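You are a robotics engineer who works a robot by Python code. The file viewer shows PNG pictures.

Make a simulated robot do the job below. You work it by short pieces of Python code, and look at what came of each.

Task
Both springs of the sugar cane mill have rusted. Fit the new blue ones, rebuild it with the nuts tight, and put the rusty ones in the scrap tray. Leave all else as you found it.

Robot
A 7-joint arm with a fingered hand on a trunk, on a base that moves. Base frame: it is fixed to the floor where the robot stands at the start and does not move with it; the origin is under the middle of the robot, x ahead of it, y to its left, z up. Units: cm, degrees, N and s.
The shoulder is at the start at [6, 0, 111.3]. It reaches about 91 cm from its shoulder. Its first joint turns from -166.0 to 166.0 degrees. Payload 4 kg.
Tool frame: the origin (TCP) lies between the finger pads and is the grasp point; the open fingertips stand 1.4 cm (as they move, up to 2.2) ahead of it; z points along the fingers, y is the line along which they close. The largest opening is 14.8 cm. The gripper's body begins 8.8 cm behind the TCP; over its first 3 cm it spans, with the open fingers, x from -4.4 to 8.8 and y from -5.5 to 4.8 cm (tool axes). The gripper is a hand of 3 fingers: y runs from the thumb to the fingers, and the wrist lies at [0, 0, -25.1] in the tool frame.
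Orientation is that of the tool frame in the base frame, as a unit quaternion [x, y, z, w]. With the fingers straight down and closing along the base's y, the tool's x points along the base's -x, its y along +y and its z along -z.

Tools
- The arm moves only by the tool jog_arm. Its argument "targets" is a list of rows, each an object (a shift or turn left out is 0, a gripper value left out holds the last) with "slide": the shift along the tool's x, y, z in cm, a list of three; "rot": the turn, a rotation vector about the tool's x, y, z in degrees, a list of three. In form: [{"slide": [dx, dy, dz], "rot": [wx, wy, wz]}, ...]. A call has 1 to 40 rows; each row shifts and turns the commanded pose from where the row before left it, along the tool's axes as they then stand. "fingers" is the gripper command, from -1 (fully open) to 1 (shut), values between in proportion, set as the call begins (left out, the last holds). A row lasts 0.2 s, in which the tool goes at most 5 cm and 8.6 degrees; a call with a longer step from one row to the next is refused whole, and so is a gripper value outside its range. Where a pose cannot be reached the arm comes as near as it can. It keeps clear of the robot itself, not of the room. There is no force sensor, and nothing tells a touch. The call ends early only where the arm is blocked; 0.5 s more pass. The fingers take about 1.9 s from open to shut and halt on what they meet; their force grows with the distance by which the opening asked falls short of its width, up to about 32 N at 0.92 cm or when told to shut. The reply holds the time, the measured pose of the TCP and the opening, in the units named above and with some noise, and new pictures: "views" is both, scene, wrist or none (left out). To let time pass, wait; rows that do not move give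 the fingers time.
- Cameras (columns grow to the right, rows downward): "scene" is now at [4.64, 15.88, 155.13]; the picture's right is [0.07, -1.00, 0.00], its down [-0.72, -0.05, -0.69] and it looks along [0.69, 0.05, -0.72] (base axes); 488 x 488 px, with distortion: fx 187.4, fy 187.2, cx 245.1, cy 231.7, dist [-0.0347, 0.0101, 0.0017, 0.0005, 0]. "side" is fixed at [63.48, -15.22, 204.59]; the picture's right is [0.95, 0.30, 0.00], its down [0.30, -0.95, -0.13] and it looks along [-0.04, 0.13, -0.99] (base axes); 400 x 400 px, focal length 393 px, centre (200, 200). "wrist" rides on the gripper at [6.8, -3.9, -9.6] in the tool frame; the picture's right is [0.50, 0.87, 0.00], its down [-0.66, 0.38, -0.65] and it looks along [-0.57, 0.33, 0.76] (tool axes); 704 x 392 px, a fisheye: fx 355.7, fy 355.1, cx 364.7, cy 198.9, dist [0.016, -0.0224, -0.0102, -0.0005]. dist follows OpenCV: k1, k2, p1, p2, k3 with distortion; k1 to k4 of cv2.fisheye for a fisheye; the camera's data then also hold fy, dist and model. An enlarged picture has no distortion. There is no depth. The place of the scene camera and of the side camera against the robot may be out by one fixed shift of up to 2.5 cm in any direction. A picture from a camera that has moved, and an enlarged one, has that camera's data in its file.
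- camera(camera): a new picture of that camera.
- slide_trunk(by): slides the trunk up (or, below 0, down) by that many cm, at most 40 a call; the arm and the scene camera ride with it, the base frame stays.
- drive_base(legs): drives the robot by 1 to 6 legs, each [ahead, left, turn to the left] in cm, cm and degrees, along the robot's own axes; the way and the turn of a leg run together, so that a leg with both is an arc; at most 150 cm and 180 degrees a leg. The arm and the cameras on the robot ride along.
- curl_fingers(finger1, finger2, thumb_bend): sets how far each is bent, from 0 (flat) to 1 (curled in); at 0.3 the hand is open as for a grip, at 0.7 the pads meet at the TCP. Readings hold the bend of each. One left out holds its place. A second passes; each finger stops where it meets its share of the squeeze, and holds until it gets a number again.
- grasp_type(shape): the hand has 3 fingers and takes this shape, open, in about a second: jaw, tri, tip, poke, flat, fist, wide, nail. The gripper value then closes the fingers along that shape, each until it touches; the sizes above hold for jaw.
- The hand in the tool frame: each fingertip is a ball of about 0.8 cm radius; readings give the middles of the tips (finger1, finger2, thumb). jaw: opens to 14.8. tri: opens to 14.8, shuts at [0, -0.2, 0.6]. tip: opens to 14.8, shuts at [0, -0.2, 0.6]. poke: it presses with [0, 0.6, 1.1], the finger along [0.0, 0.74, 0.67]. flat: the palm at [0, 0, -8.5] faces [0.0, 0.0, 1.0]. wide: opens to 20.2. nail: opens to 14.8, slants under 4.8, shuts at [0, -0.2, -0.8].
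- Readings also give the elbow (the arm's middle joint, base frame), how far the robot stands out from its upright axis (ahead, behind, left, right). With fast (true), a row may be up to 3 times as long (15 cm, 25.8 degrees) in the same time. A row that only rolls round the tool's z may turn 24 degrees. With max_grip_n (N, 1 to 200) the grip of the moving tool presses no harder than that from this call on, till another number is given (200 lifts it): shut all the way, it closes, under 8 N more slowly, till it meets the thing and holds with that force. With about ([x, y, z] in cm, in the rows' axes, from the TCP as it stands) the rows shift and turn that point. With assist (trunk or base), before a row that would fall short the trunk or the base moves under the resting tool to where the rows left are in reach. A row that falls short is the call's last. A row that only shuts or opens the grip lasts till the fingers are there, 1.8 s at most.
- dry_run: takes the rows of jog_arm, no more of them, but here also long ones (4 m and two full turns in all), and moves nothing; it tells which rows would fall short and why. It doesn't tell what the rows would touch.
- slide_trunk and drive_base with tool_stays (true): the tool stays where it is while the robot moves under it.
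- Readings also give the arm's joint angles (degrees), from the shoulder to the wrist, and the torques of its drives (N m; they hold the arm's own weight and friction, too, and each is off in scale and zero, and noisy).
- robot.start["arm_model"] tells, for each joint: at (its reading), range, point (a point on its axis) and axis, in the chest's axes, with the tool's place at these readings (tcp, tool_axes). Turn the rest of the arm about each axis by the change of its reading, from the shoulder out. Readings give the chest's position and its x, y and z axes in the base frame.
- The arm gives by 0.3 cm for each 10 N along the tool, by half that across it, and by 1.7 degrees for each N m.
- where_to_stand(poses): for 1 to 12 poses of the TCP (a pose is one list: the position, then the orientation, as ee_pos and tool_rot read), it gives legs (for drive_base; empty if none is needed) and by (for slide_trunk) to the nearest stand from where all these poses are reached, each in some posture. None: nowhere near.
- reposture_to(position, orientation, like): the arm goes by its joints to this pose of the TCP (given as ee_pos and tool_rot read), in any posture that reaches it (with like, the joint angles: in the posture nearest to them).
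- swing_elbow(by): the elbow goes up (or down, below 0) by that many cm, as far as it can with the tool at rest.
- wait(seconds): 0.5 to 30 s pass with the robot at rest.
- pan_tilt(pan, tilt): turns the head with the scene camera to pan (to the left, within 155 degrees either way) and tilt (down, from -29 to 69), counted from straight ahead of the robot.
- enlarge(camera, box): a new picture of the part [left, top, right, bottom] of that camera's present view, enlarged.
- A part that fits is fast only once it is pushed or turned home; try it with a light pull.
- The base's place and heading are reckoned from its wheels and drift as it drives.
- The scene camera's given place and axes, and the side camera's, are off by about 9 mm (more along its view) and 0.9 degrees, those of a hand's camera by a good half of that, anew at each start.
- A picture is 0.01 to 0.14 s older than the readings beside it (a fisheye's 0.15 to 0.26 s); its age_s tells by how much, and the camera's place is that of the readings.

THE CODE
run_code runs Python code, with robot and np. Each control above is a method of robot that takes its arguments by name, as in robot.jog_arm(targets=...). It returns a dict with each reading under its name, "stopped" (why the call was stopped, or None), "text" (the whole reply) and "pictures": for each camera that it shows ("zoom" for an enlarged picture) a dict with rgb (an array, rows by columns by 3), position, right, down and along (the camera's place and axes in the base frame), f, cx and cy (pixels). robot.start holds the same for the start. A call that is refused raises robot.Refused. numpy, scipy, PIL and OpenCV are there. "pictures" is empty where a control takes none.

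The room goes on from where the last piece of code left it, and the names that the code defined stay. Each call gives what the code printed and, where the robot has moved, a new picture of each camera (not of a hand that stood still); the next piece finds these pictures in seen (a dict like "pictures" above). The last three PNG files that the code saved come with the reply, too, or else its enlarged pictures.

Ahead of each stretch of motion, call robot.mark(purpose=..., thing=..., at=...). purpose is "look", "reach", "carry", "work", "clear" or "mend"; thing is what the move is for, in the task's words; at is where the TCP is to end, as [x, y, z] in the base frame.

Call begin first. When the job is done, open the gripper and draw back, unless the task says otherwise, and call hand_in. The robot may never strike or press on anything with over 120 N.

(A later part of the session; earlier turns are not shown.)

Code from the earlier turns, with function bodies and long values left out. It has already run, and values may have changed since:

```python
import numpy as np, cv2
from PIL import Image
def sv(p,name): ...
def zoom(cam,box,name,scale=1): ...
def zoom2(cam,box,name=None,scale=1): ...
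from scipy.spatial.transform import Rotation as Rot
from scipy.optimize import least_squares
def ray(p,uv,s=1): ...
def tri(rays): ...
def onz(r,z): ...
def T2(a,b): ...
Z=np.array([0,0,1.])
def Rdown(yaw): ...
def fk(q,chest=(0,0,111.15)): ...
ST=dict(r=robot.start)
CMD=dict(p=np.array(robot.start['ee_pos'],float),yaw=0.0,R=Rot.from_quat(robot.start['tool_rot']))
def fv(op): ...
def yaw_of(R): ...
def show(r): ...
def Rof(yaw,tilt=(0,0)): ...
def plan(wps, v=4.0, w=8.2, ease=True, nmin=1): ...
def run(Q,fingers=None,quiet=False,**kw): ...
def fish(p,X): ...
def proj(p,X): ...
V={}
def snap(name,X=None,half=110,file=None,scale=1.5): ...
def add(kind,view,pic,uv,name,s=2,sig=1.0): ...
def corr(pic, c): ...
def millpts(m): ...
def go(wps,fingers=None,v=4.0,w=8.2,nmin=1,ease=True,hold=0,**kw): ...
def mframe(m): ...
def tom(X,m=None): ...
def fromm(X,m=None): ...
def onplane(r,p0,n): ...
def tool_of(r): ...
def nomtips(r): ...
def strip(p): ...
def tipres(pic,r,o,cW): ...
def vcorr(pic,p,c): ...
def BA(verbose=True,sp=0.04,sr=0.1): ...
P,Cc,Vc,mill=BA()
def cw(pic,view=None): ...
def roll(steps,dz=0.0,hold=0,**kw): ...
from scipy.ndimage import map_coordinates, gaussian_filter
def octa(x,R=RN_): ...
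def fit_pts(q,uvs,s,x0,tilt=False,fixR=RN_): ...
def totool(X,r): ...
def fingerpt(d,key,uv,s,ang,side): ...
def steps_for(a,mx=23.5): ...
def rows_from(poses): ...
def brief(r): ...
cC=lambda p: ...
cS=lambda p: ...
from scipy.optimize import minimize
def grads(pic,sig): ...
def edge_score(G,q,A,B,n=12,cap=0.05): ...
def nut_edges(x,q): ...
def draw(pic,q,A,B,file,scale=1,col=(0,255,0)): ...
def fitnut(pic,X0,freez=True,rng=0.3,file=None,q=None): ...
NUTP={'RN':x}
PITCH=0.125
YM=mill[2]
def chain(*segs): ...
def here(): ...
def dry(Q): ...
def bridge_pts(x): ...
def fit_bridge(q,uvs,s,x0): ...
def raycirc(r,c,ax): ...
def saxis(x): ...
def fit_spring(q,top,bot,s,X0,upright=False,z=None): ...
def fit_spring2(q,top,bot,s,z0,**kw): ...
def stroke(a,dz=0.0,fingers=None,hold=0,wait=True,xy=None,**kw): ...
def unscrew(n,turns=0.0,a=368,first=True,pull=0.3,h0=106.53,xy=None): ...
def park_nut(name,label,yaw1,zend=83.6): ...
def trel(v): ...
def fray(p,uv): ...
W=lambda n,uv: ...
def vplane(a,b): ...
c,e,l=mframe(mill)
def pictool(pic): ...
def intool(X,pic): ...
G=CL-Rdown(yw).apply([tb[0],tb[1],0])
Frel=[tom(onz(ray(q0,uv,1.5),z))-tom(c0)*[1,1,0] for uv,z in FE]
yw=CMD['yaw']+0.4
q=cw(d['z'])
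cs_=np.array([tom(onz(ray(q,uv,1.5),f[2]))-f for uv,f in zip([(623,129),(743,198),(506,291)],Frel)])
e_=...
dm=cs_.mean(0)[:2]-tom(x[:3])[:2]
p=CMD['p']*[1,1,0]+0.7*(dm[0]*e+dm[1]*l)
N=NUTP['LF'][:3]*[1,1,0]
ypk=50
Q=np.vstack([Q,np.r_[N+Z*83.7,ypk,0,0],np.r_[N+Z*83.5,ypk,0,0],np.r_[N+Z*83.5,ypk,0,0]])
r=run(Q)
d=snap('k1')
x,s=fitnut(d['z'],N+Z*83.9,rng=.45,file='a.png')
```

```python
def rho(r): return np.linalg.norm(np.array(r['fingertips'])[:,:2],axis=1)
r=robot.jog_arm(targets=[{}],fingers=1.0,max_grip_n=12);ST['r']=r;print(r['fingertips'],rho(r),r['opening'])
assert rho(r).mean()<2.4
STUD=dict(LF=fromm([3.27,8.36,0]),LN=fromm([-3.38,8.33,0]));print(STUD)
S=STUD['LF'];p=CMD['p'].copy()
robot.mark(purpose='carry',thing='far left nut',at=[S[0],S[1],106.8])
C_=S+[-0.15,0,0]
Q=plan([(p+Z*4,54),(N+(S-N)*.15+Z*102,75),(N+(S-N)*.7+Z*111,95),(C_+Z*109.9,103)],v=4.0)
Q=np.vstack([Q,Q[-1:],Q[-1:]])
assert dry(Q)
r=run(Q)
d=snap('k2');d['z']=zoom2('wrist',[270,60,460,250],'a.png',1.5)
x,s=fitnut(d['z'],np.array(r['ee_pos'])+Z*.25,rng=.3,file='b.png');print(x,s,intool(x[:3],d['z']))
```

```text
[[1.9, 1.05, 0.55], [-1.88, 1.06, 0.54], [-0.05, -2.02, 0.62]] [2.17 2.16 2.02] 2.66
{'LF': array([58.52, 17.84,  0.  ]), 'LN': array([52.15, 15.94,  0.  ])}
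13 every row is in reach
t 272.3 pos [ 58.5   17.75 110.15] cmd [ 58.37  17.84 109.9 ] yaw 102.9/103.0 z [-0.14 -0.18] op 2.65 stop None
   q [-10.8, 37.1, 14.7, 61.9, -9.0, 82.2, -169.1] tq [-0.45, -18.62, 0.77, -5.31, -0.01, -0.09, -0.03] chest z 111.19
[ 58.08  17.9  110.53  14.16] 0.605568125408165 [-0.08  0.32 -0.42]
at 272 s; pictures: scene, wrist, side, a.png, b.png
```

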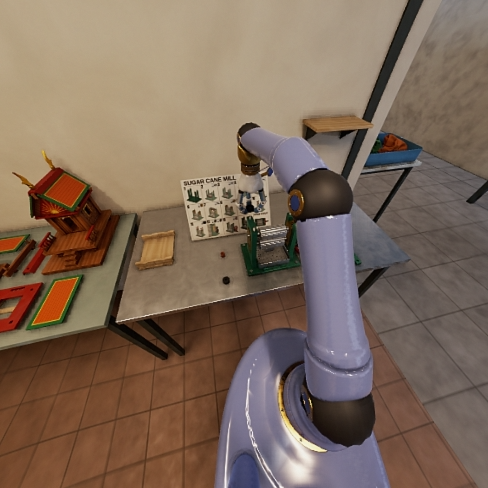

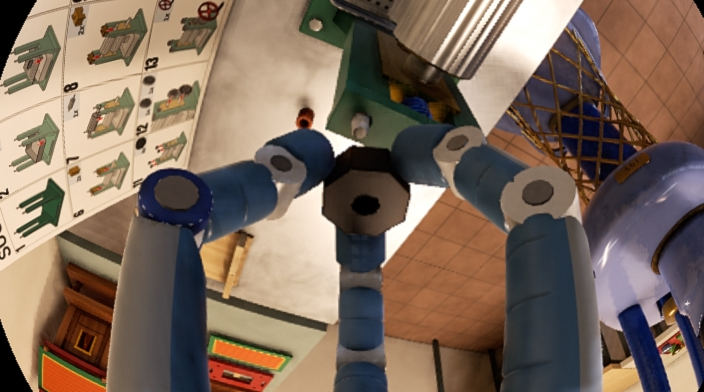

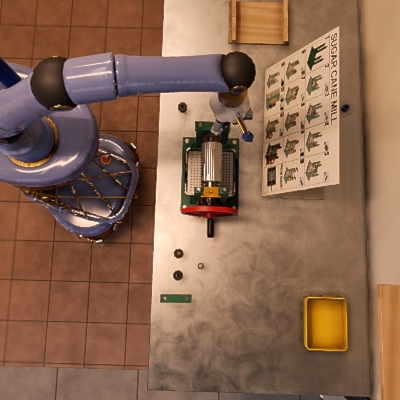

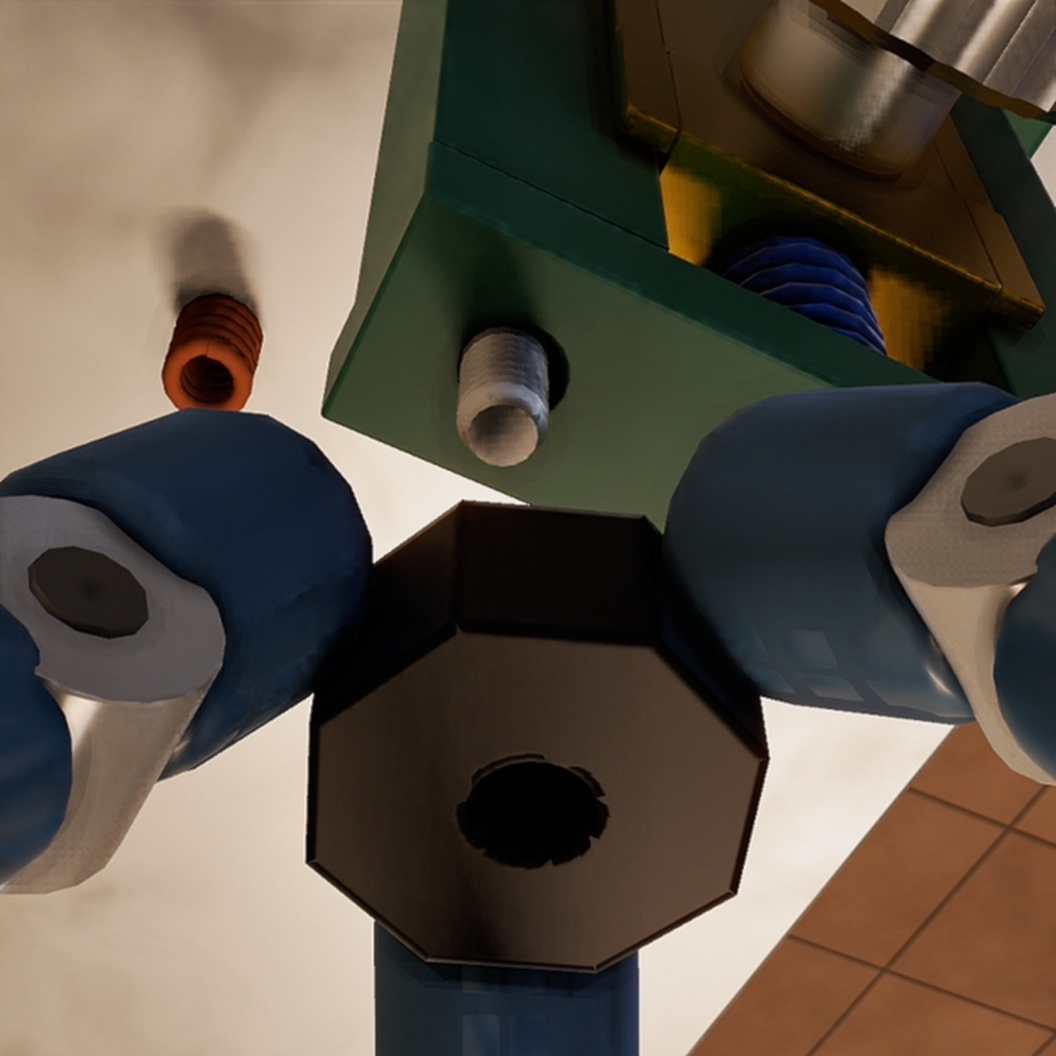

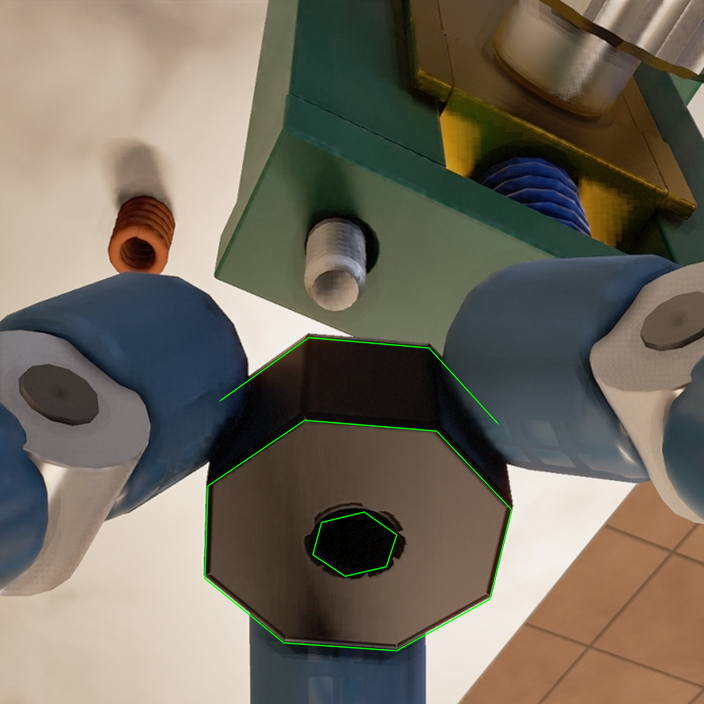

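```python
def fitnut6(pic,x4,file=None):
    q=cw(pic);x=np.r_[x4[:4],0,0];best=None
    Gs=[(grads(pic,3),.025),(grads(pic,1.5),.04)]
    for t0 in ((0,0),(4,0),(-4,0),(0,4),(0,-4)):
        x=np.r_[x4[:4],t0]
        for Gi,cap in Gs:
            sc=np.array([.03,.03,.04,1.5,2,2])
            o=minimize(lambda u:-edge_score(Gi,q,*nut_edges(x+u*sc,q),cap=cap),np.zeros(6),method='Nelder-Mead',options=dict(initial_simplex=np.vstack([np.zeros(6),np.eye(6)]),xatol=.02,fatol=1e-5,maxfev=1500))
            x=x+o.x*sc
        if best is None or -o.fun>best[1]: best=(x,-o.fun)
    if file: draw(pic,q,*nut_edges(best[0],q),file)
    return best
def fit_corners(pic,top,bot,s,x0):
    q=cw(pic);U=(np.array(top+bot,float)+.5)/s-.5
    def pts(x):
        t=octa(x);up=Rot.from_rotvec([x[4],x[5],0],degrees=True).apply(Z);return np.vstack([t,t-1.45*up])
    pr=proj(q,pts(x0));idx=[np.argmin(np.linalg.norm(pr[:8]-u,axis=1)) for u in U[:len(top)]]+[8+np.argmin(np.linalg.norm(pr[8:]-u,axis=1)) for u in U[len(top):]]
    o=least_squares(lambda x:(proj(q,pts(x))[idx]-U).ravel(),x0);return o.x,np.sqrt(2*o.cost/U.size)
x6,s6=fitnut6(d['z'],x);print('edges',x6,s6)
xc,e_=fit_corners(d['z'],[(455,627),(655,646),(769,758),(737,895),(597,973),(425,963),(307,863)],[(465,500),(646,517)],1.5,np.r_[x,0,0]);print('corners',xc,e_)
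# reference: a nut known to be upright
print('ref',fit_corners(V['g4']['z'],[(398,385),(607,381),(739,494),(727,642),(597,734),(422,734),(286,641),(272,497)],[(412,261),(599,261)],1.5,np.r_[P['RN']+Z*.15,16,0,0]),fitnut6(V['g4']['z'],np.r_[P['RN']+Z*.15,16]))
st=onz(ray(cw(d['z']),(503,435),1.5),105.72);print('stud',st)
for xx in (x6,xc):
    up=Rot.from_rotvec([xx[4],xx[5],0],degrees=True).apply(Z);print('bottom',xx[:3]-2.0*up,intool(xx[:3]-2*up,d['z']))
```

```text
edges [ 58.11  17.86 110.6   14.35  -1.17  -1.13] 0.6366810341840812
corners [ 58.1   17.87 110.55  14.44  -0.44   0.19] 0.9601172577109492
ref (array([ 56.84,  -0.4 , 106.76,  16.94,  -0.07,  -0.07]), np.float64(0.9909238163170577)) (array([ 56.88,  -0.46, 106.88,  16.49,  -0.84,  -1.8 ]), np.float64(0.6944689571580445))
stud [ 58.34  17.96 105.72]
bottom [ 58.15  17.82 108.6 ] [0.   0.26 1.51]
bottom [ 58.1   17.85 108.55] [-0.04  0.31  1.56]
at 272 s; pictures: none, as the robot has not moved
```

```python
def debias(x,pic,k=0.12):
    u=np.array(pic['position'])-x[:3];return x[:3]-k*u/np.linalg.norm(u)
nt=debias(xc,d['z']);dl=(st-nt)*[1,1,0];print(nt,dl)
zc=CMD['p'][2]-(nt[2]-107.3)+0.05
p=CMD['p']*[1,1,0]+dl
robot.mark(purpose='work',thing='far left nut',at=[p[0],p[1],106.3])
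r=run(np.array([np.r_[p+Z*z,CMD['yaw'],0,0] for z in (109.3,108.4,107.7,107.25,zc,zc,zc)]))
d=snap('k3');d['z']=zoom2('wrist',[270,60,460,250])
x,s=fitnut(d['z'],np.array(r['ee_pos'])+Z*.4,rng=.45);x6,s6=fitnut6(d['z'],x,file='a.png');print(x,x6,intool(x[:3],d['z']))
```

```text
[ 58.05  17.92 110.46] [ 0.29  0.04 -0.  ]
t 273.8 pos [ 58.73  17.93 106.99] cmd [ 58.66  17.88 106.79] yaw 102.9/103.0 z [-0.14 -0.18] op 2.69 stop None
   q [-10.6, 38.3, 14.7, 65.1, -9.4, 77.8, -168.7] tq [-0.03, -18.77, 1.26, -5.28, 0.1, -0.2, -0.09] chest z 111.19
[ 58.46  17.9  107.4   13.85] [ 58.49  17.88 107.46  14.15  -1.18  -0.82] [-0.09  0.32 -0.43]
at 274 s; pictures: scene, wrist, side, a.png
```

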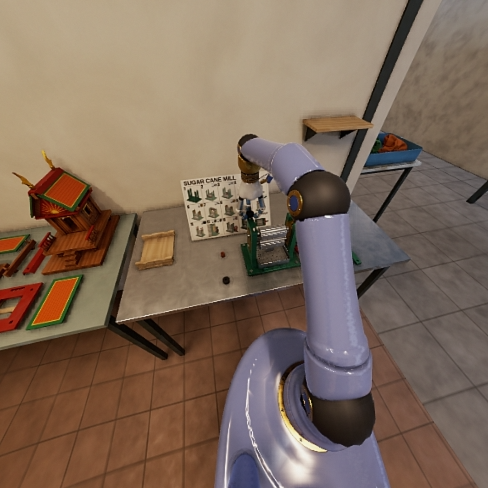

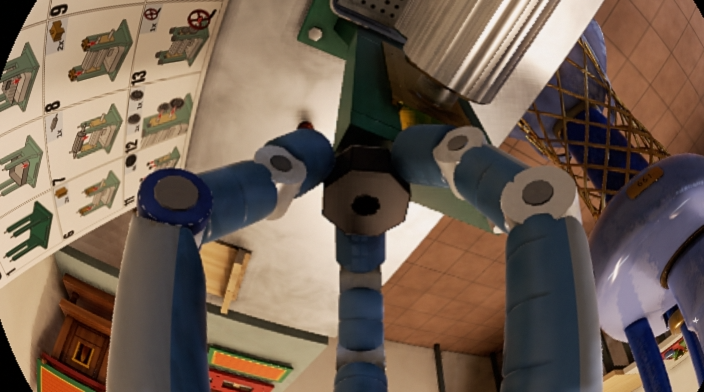

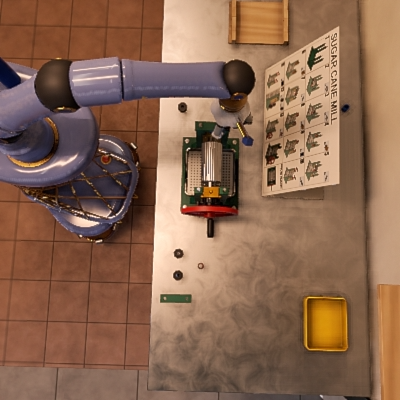

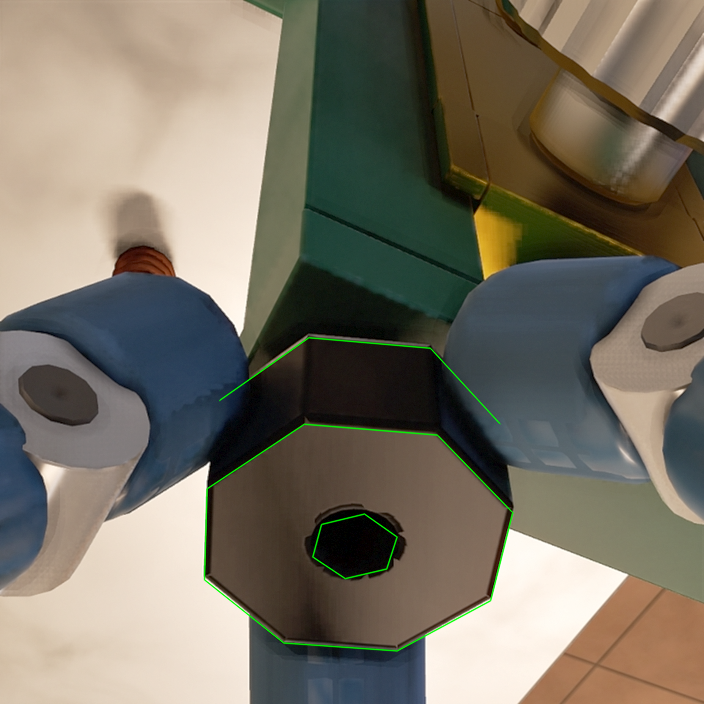

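```python
def first_stroke(off,down,a=-368):
    off=np.r_[off[:2],0];Sc=CMD['p']+CMD['R'].apply(off);y0=CMD['yaw'];z0=CMD['p'][2]
    rows=[np.r_[CMD['p']-Z*down*.6,y0,0,0],np.r_[CMD['p']-Z*down,y0-3,0,0]]
    for t in np.cumsum(steps_for(a+3,22))-3:
        p_=Sc-Rdown(y0+t).apply(off);p_[2]=z0-down-PITCH*t/a;rows.append(np.r_[p_,y0+t,0,0])
    rows.append(rows[-1])
    return run(np.array(rows),fast=True),Sc
off=intool(debias(x,d['z']),d['z']);print(off)
r,Sc=first_stroke(off,0.42);print(Sc,r['fingertips'])
d=snap('k4');d['z']=zoom2('wrist',[270,60,460,250])
x,s=fitnut(d['z'],np.array(r['ee_pos'])+Z*.4,rng=.45,file='a.png');print(x,intool(x[:3],d['z']))
```

```text
[-0.16  0.36 -0.34]
t 278.2 pos [ 58.71  17.75 106.38] cmd [ 58.65  17.82 106.24] yaw 94.8/-265.0 z [0.23 0.25] op 2.68 stop None
   q [-48.1, 48.7, -58.7, 67.0, 40.4, 83.9, 171.1] tq [-1.27, -17.01, -3.98, -3.86, 0.24, 0.72, -0.08] chest z 111.24
[ 58.27  17.95 106.79] [[1.74, 0.98, 0.56], [-1.88, 1.06, 0.54], [-0.03, -1.8, 0.54]]
[ 58.39  17.9  106.94   9.58] [-0.13  0.32 -0.42]
at 278 s; pictures: scene, wrist, side, a.png
```

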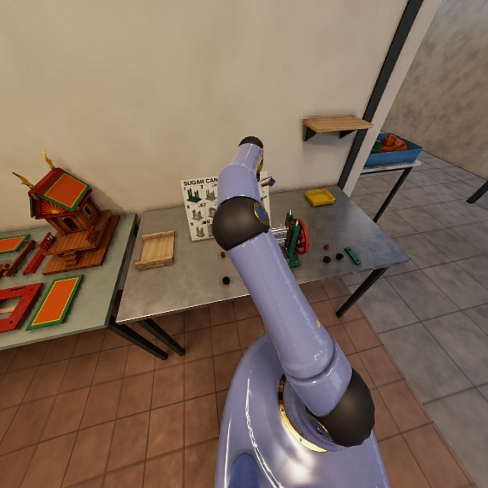

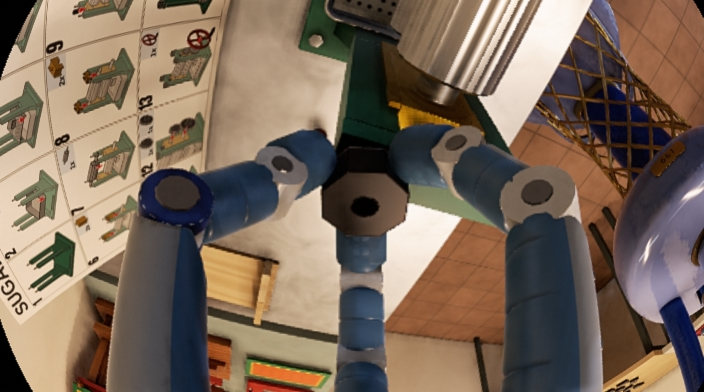

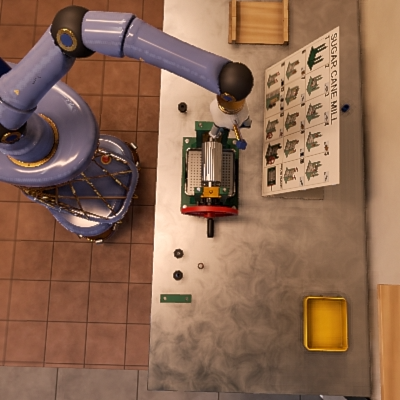

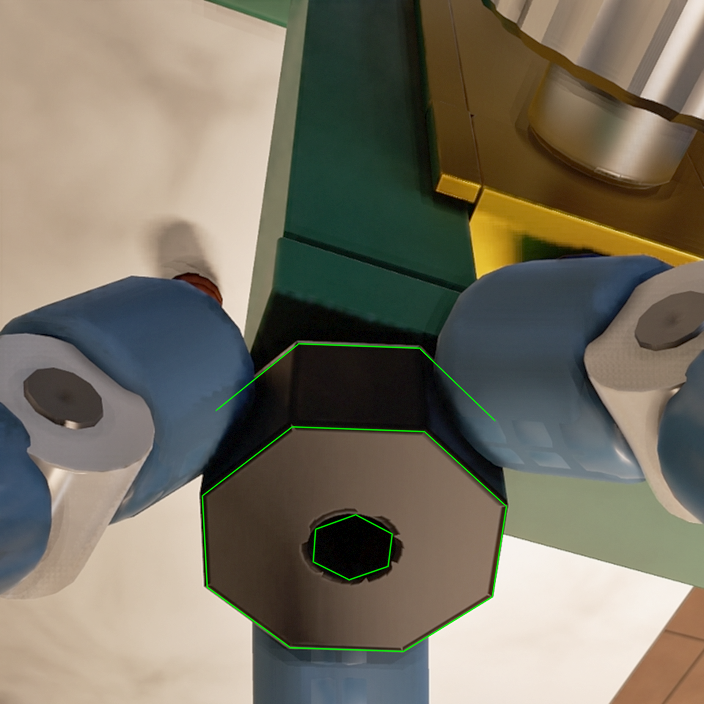

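```python
def screw(n,turns,xy,a=366,grip=12,last=None,zoff=-0.45):
    for k in range(n):
        h=106.53+PITCH*(4-turns)
        r=stroke(a,dz=h+zoff-CMD['p'][2],fingers=fv(4.0),quiet=True,xy=xy)
        if r['stopped']: return turns,r
        fin=last is not None and k==n-1;b=last if fin else a
        r=stroke(-b,dz=-PITCH*b/360,fingers=1.0,quiet=True,max_grip_n=200 if fin else grip,hold=1 if fin else 0)
        turns+=b/360;brief(r)
        if r['stopped']: break
    return turns,r
def nutnow(name,file=None):
    d=snap(name);d['z']=zoom2('wrist',[270,60,460,250])
    x,s=fitnut(d['z'],np.array(ST['r']['ee_pos'])+Z*.3,rng=.38,file=file)
    yw=yaw_of(pictool(d['z'])[1]);print('nut',debias(x,d['z']),'ang %.1f'%(x[3]%45),'rel %.1f'%((x[3]-yw)%45),'hand yaw %.1f'%yw,'s %.2f'%s);return x
turns=368/360
turns,r=screw(3,turns,[58.37,17.87],last=240)
print(turns,CMD['yaw']);x=nutnow('k5','a.png')
```

```text
t 287.9 z 106.34 cmd 106.33 xy [58.54, 17.67] J7 170.7 tq [-0.83, -17.11, -4.12, -4.3, 0.25, 0.73, -0.03] op 2.75 None
t 297.3 z 106.08 cmd 106.20 xy [58.4, 17.95] J7 171.1 tq [1.1, -17.39, -5.58, -2.88, -0.73, 0.42, -0.02] op 2.8 None
t 305.9 z 106.05 cmd 106.11 xy [58.86, 17.99] J7 55.5 tq [1.44, -18.23, -3.74, -2.8, -1.0, 2.72, -0.1] op 2.7 None
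3.722222222222222 -138.99999999999994
nut [ 58.2   17.67 106.54] ang 40.3 rel 45.0 hand yaw -139.7 s 0.64
at 306 s; pictures: scene, wrist, side, a.png
```

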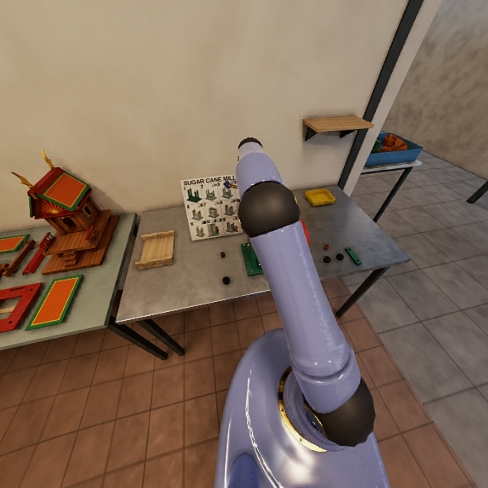

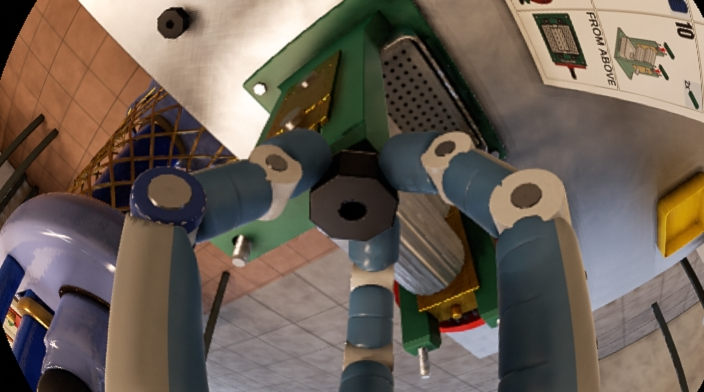

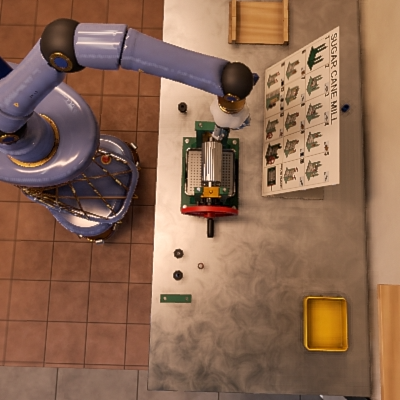

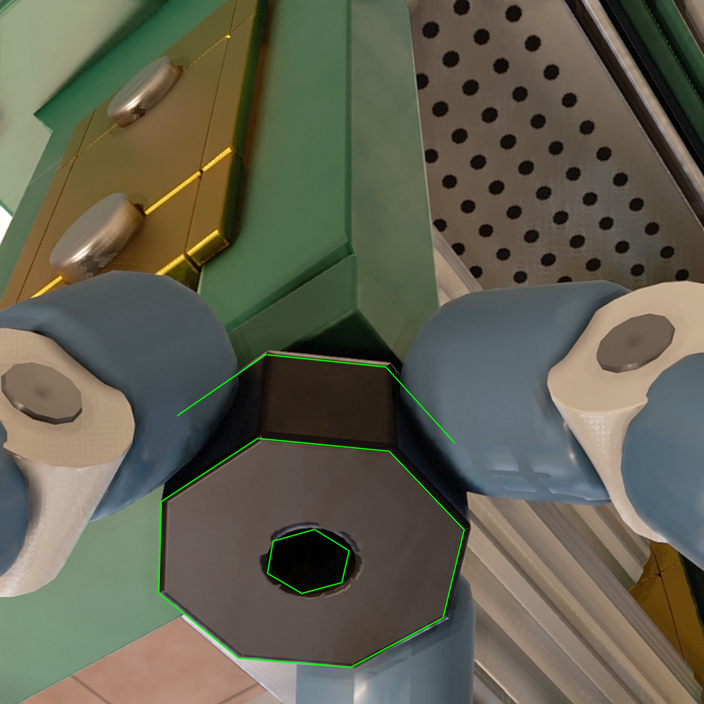

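```python
print(r['fingertips'])
r=stroke(80,dz=106.32-CMD['p'][2],fingers=fv(4.2),xy=[58.33,17.85],hold=1)
x=nutnow('k6','a.png')
r=stroke(-50,fingers=1.0,max_grip_n=25,hold=1);print(r['fingertips'])
x=nutnow('k7','b.png')
```

```text
[[1.33, 0.87, 0.37], [-1.58, 1.42, 0.46], [-0.01, -2.0, 0.5]]
t 308.5 pos [ 58.34  17.88 106.27] cmd [ 58.33  17.85 106.32] yaw -59.1/-59.0 z [0.21 0.14] op 4.29 stop None
   q [-29.2, 37.9, -18.2, 67.8, 11.6, 75.9, -19.0] tq [-0.35, -17.69, -1.42, -5.51, 0.16, 0.03, -0.02] chest z 111.23
nut [ 58.57  17.8  106.47] ang 41.1 rel 10.1 hand yaw -59.0 s 0.67
t 310.7 pos [ 58.34  17.96 106.2 ] cmd [ 58.33  17.85 106.32] yaw -109.2/-109.0 z [-0.13  0.19] op 2.54 stop None
   q [-34.1, 39.2, -27.2, 67.8, 17.5, 77.0, 27.6] tq [1.14, -20.69, -4.04, -6.49, -0.55, -0.35, 0.01] chest z 111.23
[[1.86, 0.88, 0.48], [-1.69, 1.1, 0.51], [0.05, -1.85, 0.61]]
nut [ 58.51  17.73 106.48] ang 38.6 rel 12.9 hand yaw -109.3 s 0.62
at 311 s; pictures: scene, wrist, side, a.png, b.png
```

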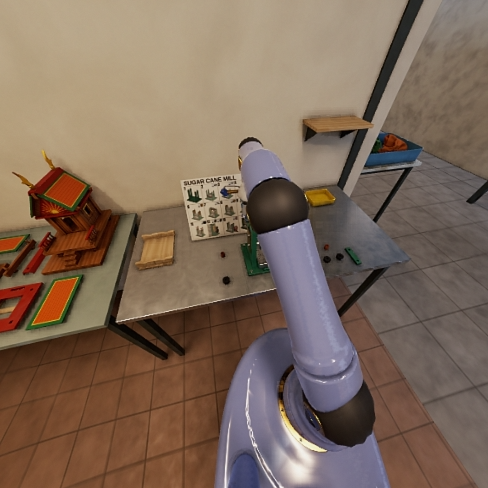

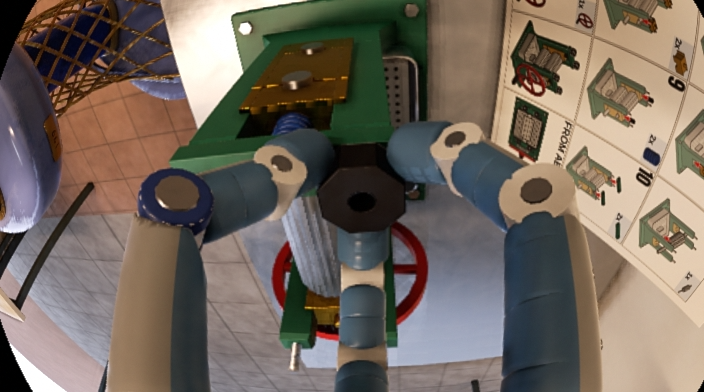

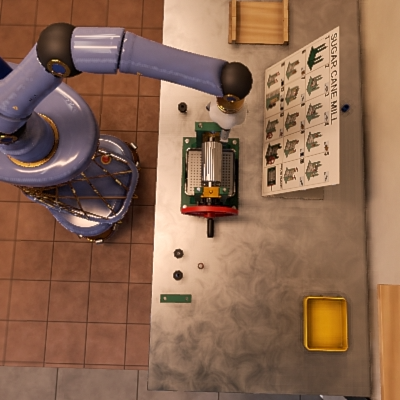

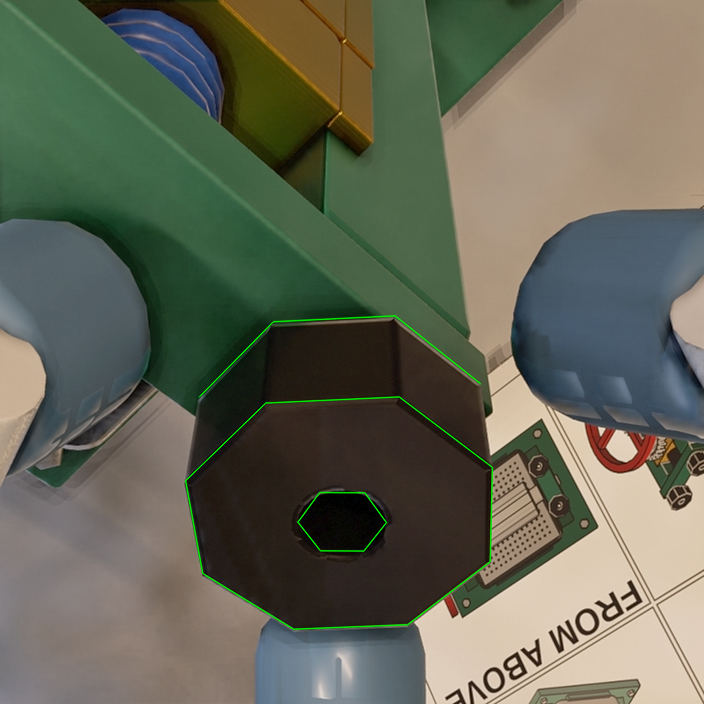

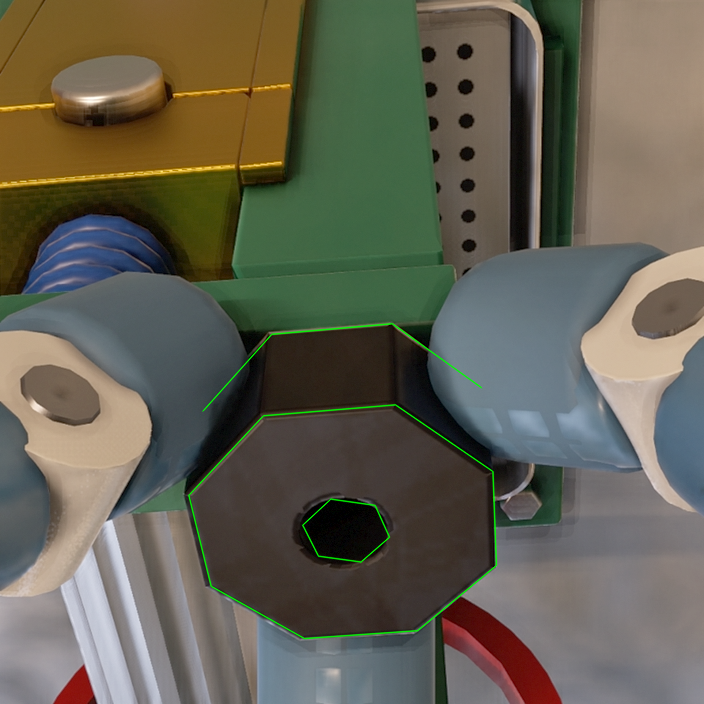

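```python
def relang(name):
    x=nutnow(name);return (x[3]-yaw_of(pictool(V[name]['z'])[1]))%45,x
rel0=12.9
for k in range(5):
    r=roll([-12,-12,-6],hold=1,quiet=True);brief(r)
    rel,x=relang('k8')
    dr=(rel-rel0+22.5)%45-22.5;rel0=rel
    if abs(r['joint torques'][6]+0.06)>0.2 or abs(dr)>7 or r['stopped']: break
print(CMD['yaw'],r['fingertips'])
sv(V['k8']['z'],'a.png')
```

```text
t 311.8 z 106.19 cmd 106.32 xy [58.37, 18.01] J7 54.8 tq [1.32, -20.13, -4.17, -5.84, -0.54, 0.3, -0.07] op 2.54 None
nut [ 58.34  17.6  106.37] ang 8.2 rel 12.7 hand yaw -139.5 s 0.64
t 312.8 z 106.14 cmd 106.32 xy [58.47, 18.0] J7 82.4 tq [0.94, -19.21, -4.4, -3.99, -0.64, 1.04, -0.02] op 2.54 None
nut [ 58.26  17.71 106.43] ang 22.1 rel 11.4 hand yaw -169.3 s 0.63
t 313.7 z 106.15 cmd 106.32 xy [58.52, 17.97] J7 110.2 tq [0.94, -19.61, -5.07, -4.7, -0.66, 1.11, 0.04] op 2.54 None
nut [ 58.15  17.82 106.27] ang 36.9 rel 11.0 hand yaw 160.9 s 0.61
t 314.6 z 106.18 cmd 106.32 xy [58.58, 17.93] J7 137.4 tq [0.92, -19.6, -5.25, -3.74, -0.74, 1.64, 0.08] op 2.55 None
nut [ 58.3   17.92 106.42] ang 9.3 rel 13.6 hand yaw 130.7 s 0.64
t 315.6 z 106.18 cmd 106.32 xy [58.59, 17.91] J7 164.9 tq [1.21, -19.51, -6.03, -4.1, -0.63, 0.94, 0.25] op 2.55 None
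nut [ 58.3   17.98 106.5 ] ang 27.9 rel 16.5 hand yaw 101.4 s 0.63
-258.99999999999994 [[1.97, 0.77, 0.46], [-1.72, 1.08, 0.52], [0.05, -1.85, 0.61]]
at 316 s; pictures: scene, wrist, side, a.png
```

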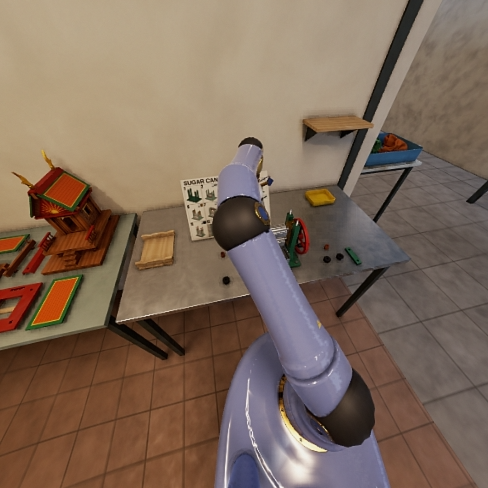

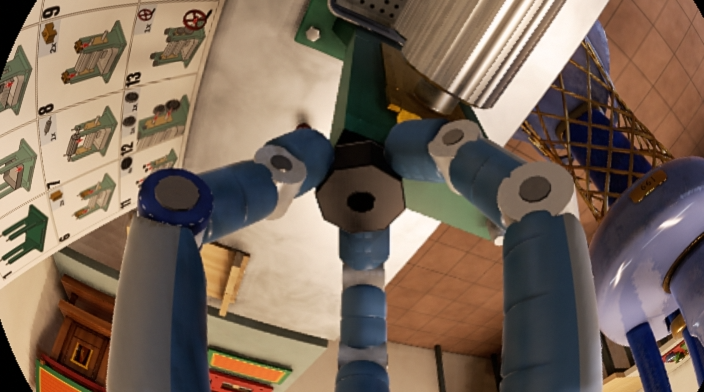

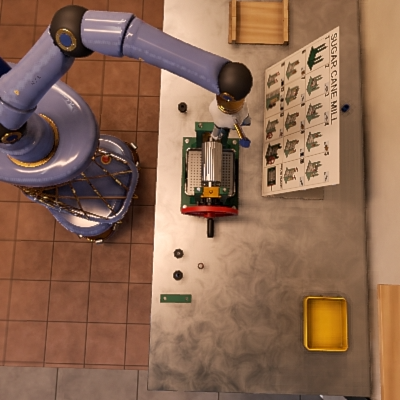

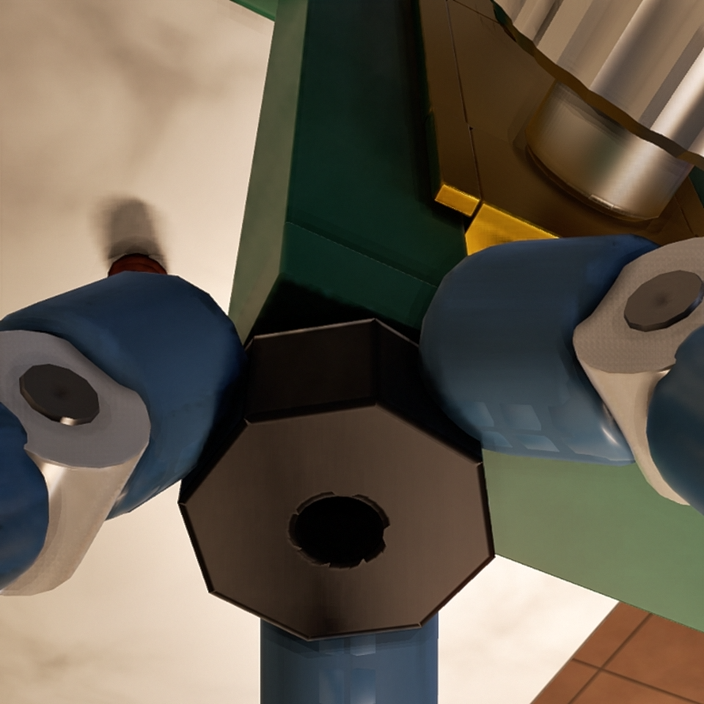

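```python
def polar(pic,x):
    q=cw(pic);a=np.radians(np.arange(0,360,2.));rr=np.linspace(.36,.56,14)
    pts=(x[:3]+np.stack([np.outer(rr,np.cos(a)),np.outer(rr,np.sin(a)),np.zeros((14,180))],-1)).reshape(-1,3)
    g=np.log(pic['rgb'].astype(float).mean(2)+8);uv=proj(q,pts)
    return map_coordinates(g,uv.T[::-1],order=1).reshape(14,180)
def pol(name,z):
    pic=V[name]['z'];x,s=fitnut(pic,np.r_[V[name]['r']['ee_pos'][:2],z],rng=.45);return polar(pic,x),x
ims=[]
for nm,z in (('LF0',106.55),('LN0',106.55),('g1',106.55),('k4',106.9),('k8',106.5)):
    Pp,x=pol(nm,z);Pp=(Pp-Pp.min())/(Pp.max()-Pp.min());ims+= [cv2.resize(Pp,(1080,100)),np.ones((4,1080))];print(nm,x)
Image.fromarray((np.vstack(ims)*255).astype(np.uint8)).save('a.png')
r=stroke(90,fingers=fv(4.2),xy=[58.33,17.85],dz=0.03,quiet=True)
r=stroke(-8,fingers=1.0,max_grip_n=200,hold=1,quiet=True);brief(r);rel0,x=relang('k9')
for k in range(4):
    r=roll([-5,-5],hold=1,quiet=True);brief(r);a0=x[3]
    rel,x=relang('k9')
    da=(a0-x[3]+22.5)%45-22.5
    if r['joint torques'][6]>0.7 or da<3 or r['stopped']: break
print(CMD['yaw'],r['fingertips'])
sv(V['k9']['z'],'b.png')
```

```text
LF0 [ 58.27  17.91 106.58  16.43]
LN0 [ 52.16  15.88 106.55  16.61]
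g1 [ 57.05  -0.17 106.54  16.63]
k4 [ 58.39  17.91 106.94   9.58]
k8 [ 58.35  17.92 106.59  27.85]
t 319.9 z 106.33 cmd 106.35 xy [58.19, 17.81] J7 89.9 tq [0.14, -18.37, -3.56, -5.51, 0.24, -0.92, 0.09] op 2.71 None
nut [ 58.32  17.73 106.49] ang 28.9 rel 26.1 hand yaw -177.1 s 0.62
t 320.8 z 106.28 cmd 106.35 xy [58.05, 17.91] J7 98.8 tq [0.56, -18.61, -3.95, -6.47, 0.34, -1.07, 0.22] op 2.71 None
nut [ 58.29  17.68 106.4 ] ang 24.8 rel 31.5 hand yaw 173.2 s 0.60
t 321.6 z 106.28 cmd 106.35 xy [58.07, 17.93] J7 107.8 tq [1.31, -18.11, -4.95, -5.71, -0.05, -0.6, 0.35] op 2.71 None
nut [ 58.32  17.9  106.37] ang 13.9 rel 30.3 hand yaw 163.6 s 0.60
t 322.3 z 106.39 cmd 106.35 xy [58.28, 17.89] J7 117.2 tq [2.68, -18.3, -5.94, -6.05, -0.32, -1.43, 0.42] op 2.68 None
nut [ 58.35  17.89 106.49] ang 3.5 rel 30.1 hand yaw 153.5 s 0.60
t 323.1 z 106.39 cmd 106.35 xy [58.31, 17.91] J7 125.5 tq [1.21, -18.8, -5.67, -5.04, 0.11, -0.85, 0.48] op 2.68 None
nut [ 58.15  17.93 106.53] ang 37.4 rel 28.6 hand yaw 143.8 s 0.62
-216.99999999999994 [[1.74, 1.0, 0.5], [-1.4, 1.15, 0.46], [-0.01, -1.95, 0.47]]
at 323 s; pictures: scene, wrist, side, a.png, b.png
```

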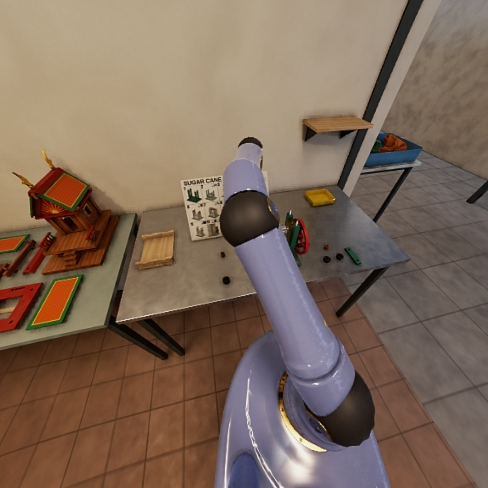

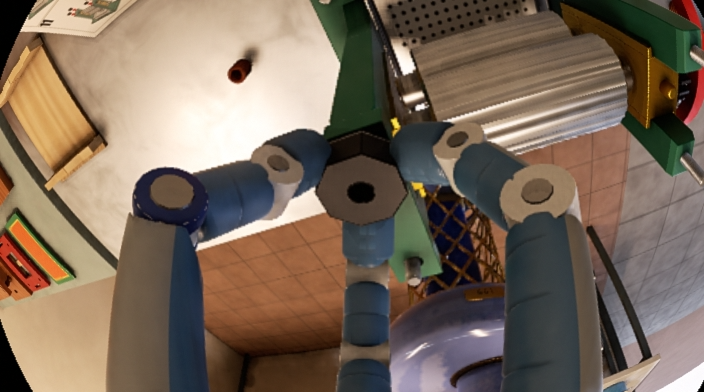

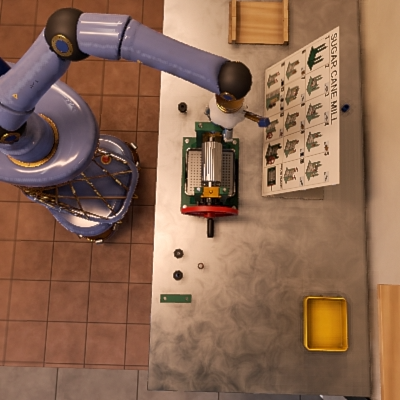

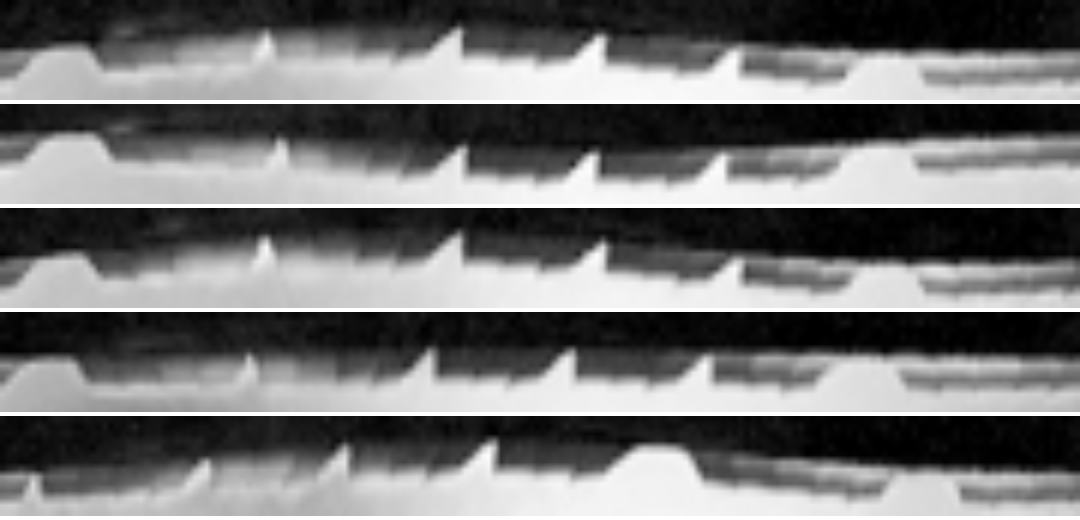

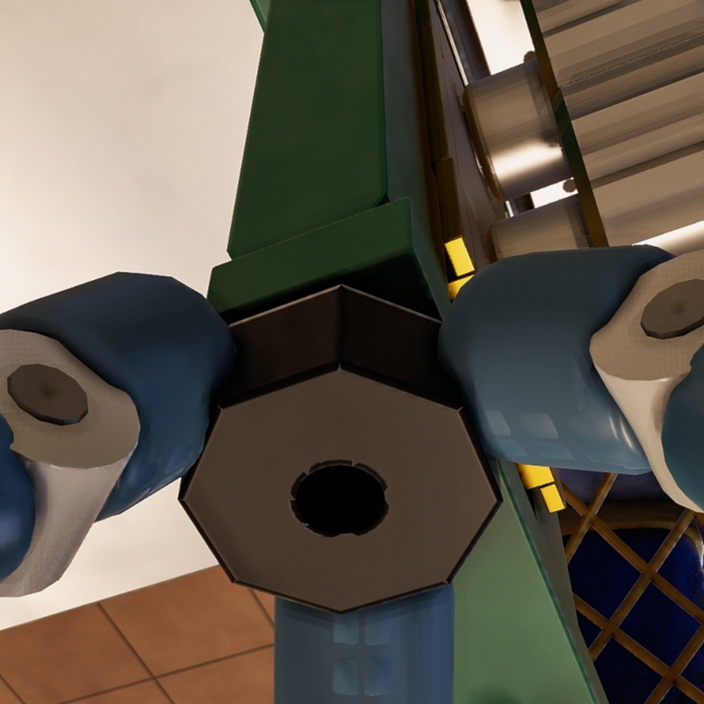

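```python
for k in range(4):
    r=roll([-5,-5],hold=1,quiet=True);brief(r);a0=x[3]
    rel,x=relang('k9')
    da=(a0-x[3]+22.5)%45-22.5
    if r['joint torques'][6]>0.95 or da<4 or r['stopped']: break
print(CMD['yaw'],r['fingertips'])
sv(V['k9']['z'],'b.png')
```

```text
t 323.8 z 106.38 cmd 106.35 xy [58.31, 17.94] J7 134.7 tq [1.87, -17.2, -5.45, -4.28, -0.25, -0.26, 0.54] op 2.68 None
nut [ 58.26  17.88 106.46] ang 29.1 rel 30.1 hand yaw 134.0 s 0.64
t 324.8 z 106.37 cmd 106.35 xy [58.31, 17.94] J7 144.0 tq [3.28, -17.15, -6.36, -3.06, -1.0, -0.38, 0.59] op 2.75 None
nut [ 58.39  17.87 106.53] ang 19.3 rel 30.4 hand yaw 123.9 s 0.62
t 325.7 z 106.35 cmd 106.35 xy [58.24, 18.01] J7 153.2 tq [2.77, -18.23, -6.99, -3.58, -0.95, -0.5, 0.67] op 2.75 None
nut [ 58.36  17.93 106.45] ang 9.4 rel 30.3 hand yaw 114.1 s 0.64
t 326.4 z 106.34 cmd 106.35 xy [58.26, 18.04] J7 162.1 tq [3.09, -17.46, -6.99, -2.95, -0.89, -0.28, 0.77] op 2.75 None
nut [ 58.3   17.87 106.47] ang 0.3 rel 30.7 hand yaw 104.5 s 0.65
-256.99999999999994 [[1.67, 1.14, 0.48], [-1.4, 1.15, 0.46], [0.01, -2.02, 0.53]]
at 326 s; pictures: scene, wrist, side, b.png
```

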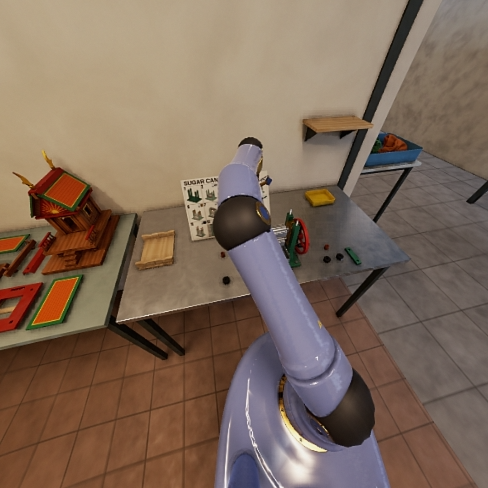

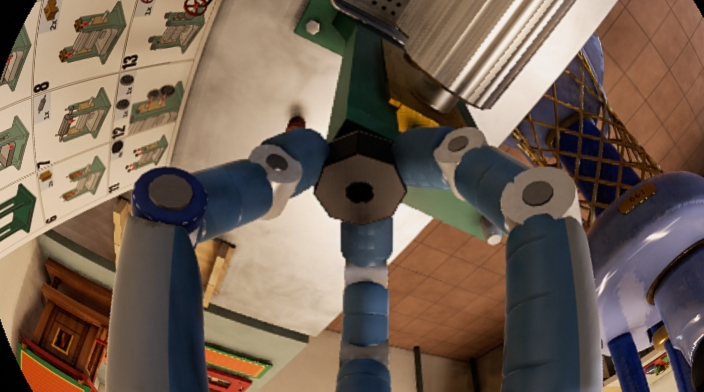

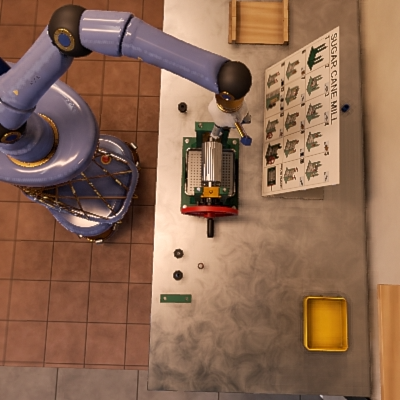

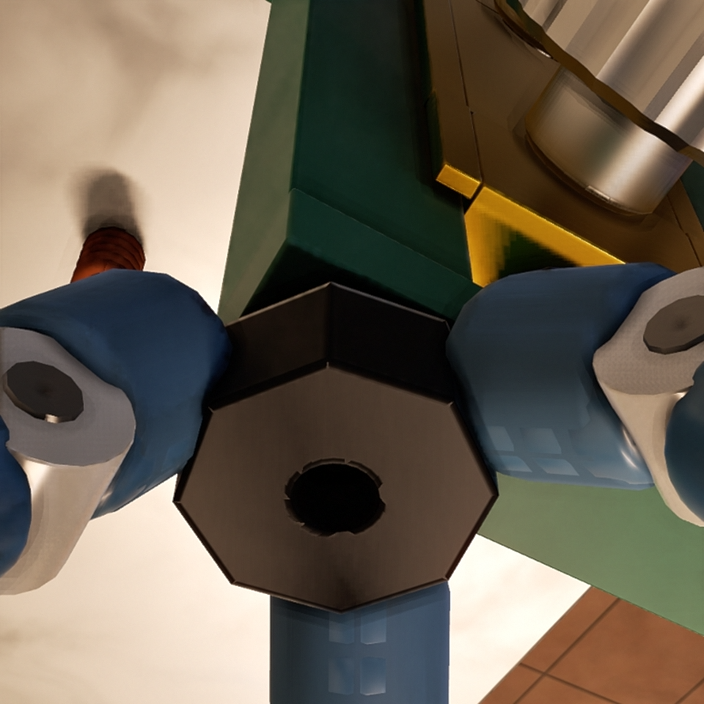

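```python
robot.mark(purpose='clear',thing='far left nut',at=list(CMD['p'][:2])+[109.5])
p=CMD['p'].copy();N=NUTP['LN'][:3]*[1,1,0];ypk=40
Q0=np.vstack([here(),np.r_[p+Z*1.2,CMD['yaw'],0,0]])
r=run(Q0,fingers=fv(4.6),quiet=True)
robot.mark(purpose='reach',thing='near left nut',at=[N[0],N[1],83.7])
Q=plan([(p+Z*4.2,-235),(fromm([-3,17,110]),-130),(N+Z*101,-30),(N+Z*90,28),(N+Z*84.6,ypk)],v=4.4,w=19)
Q=np.vstack([Q,np.r_[N+Z*83.8,ypk,0,0],np.r_[N+Z*83.55,ypk,0,0],np.r_[N+Z*83.55,ypk,0,0]])
assert dry(Q)
r=run(Q,fast=True)
x=nutnow('m1');print(intool(x[:3],V['m1']['z']))
pCn=zoom2('scene',[235,205,285,255],'a.png',1.5)
pSn=zoom2('side',[185,112,251,178])
```

```text
21 every row is in reach
t 332.3 pos [42.73 27.05 83.5 ] cmd [42.64 26.92 83.55] yaw 39.9/40.0 z [-0.25  0.03] op 4.78 stop None
   q [-34.8, 42.0, 1.6, 105.5, -1.7, 32.8, -92.6] tq [-0.21, -17.27, -0.13, -3.17, 0.07, -0.05, -0.02] chest z 111.39
nut [42.52 27.01 83.65] ang 35.5 rel 40.6 hand yaw 39.8 s 0.71
[ 0.23  0.31 -0.21]
at 332 s; pictures: scene, wrist, side, a.png
```

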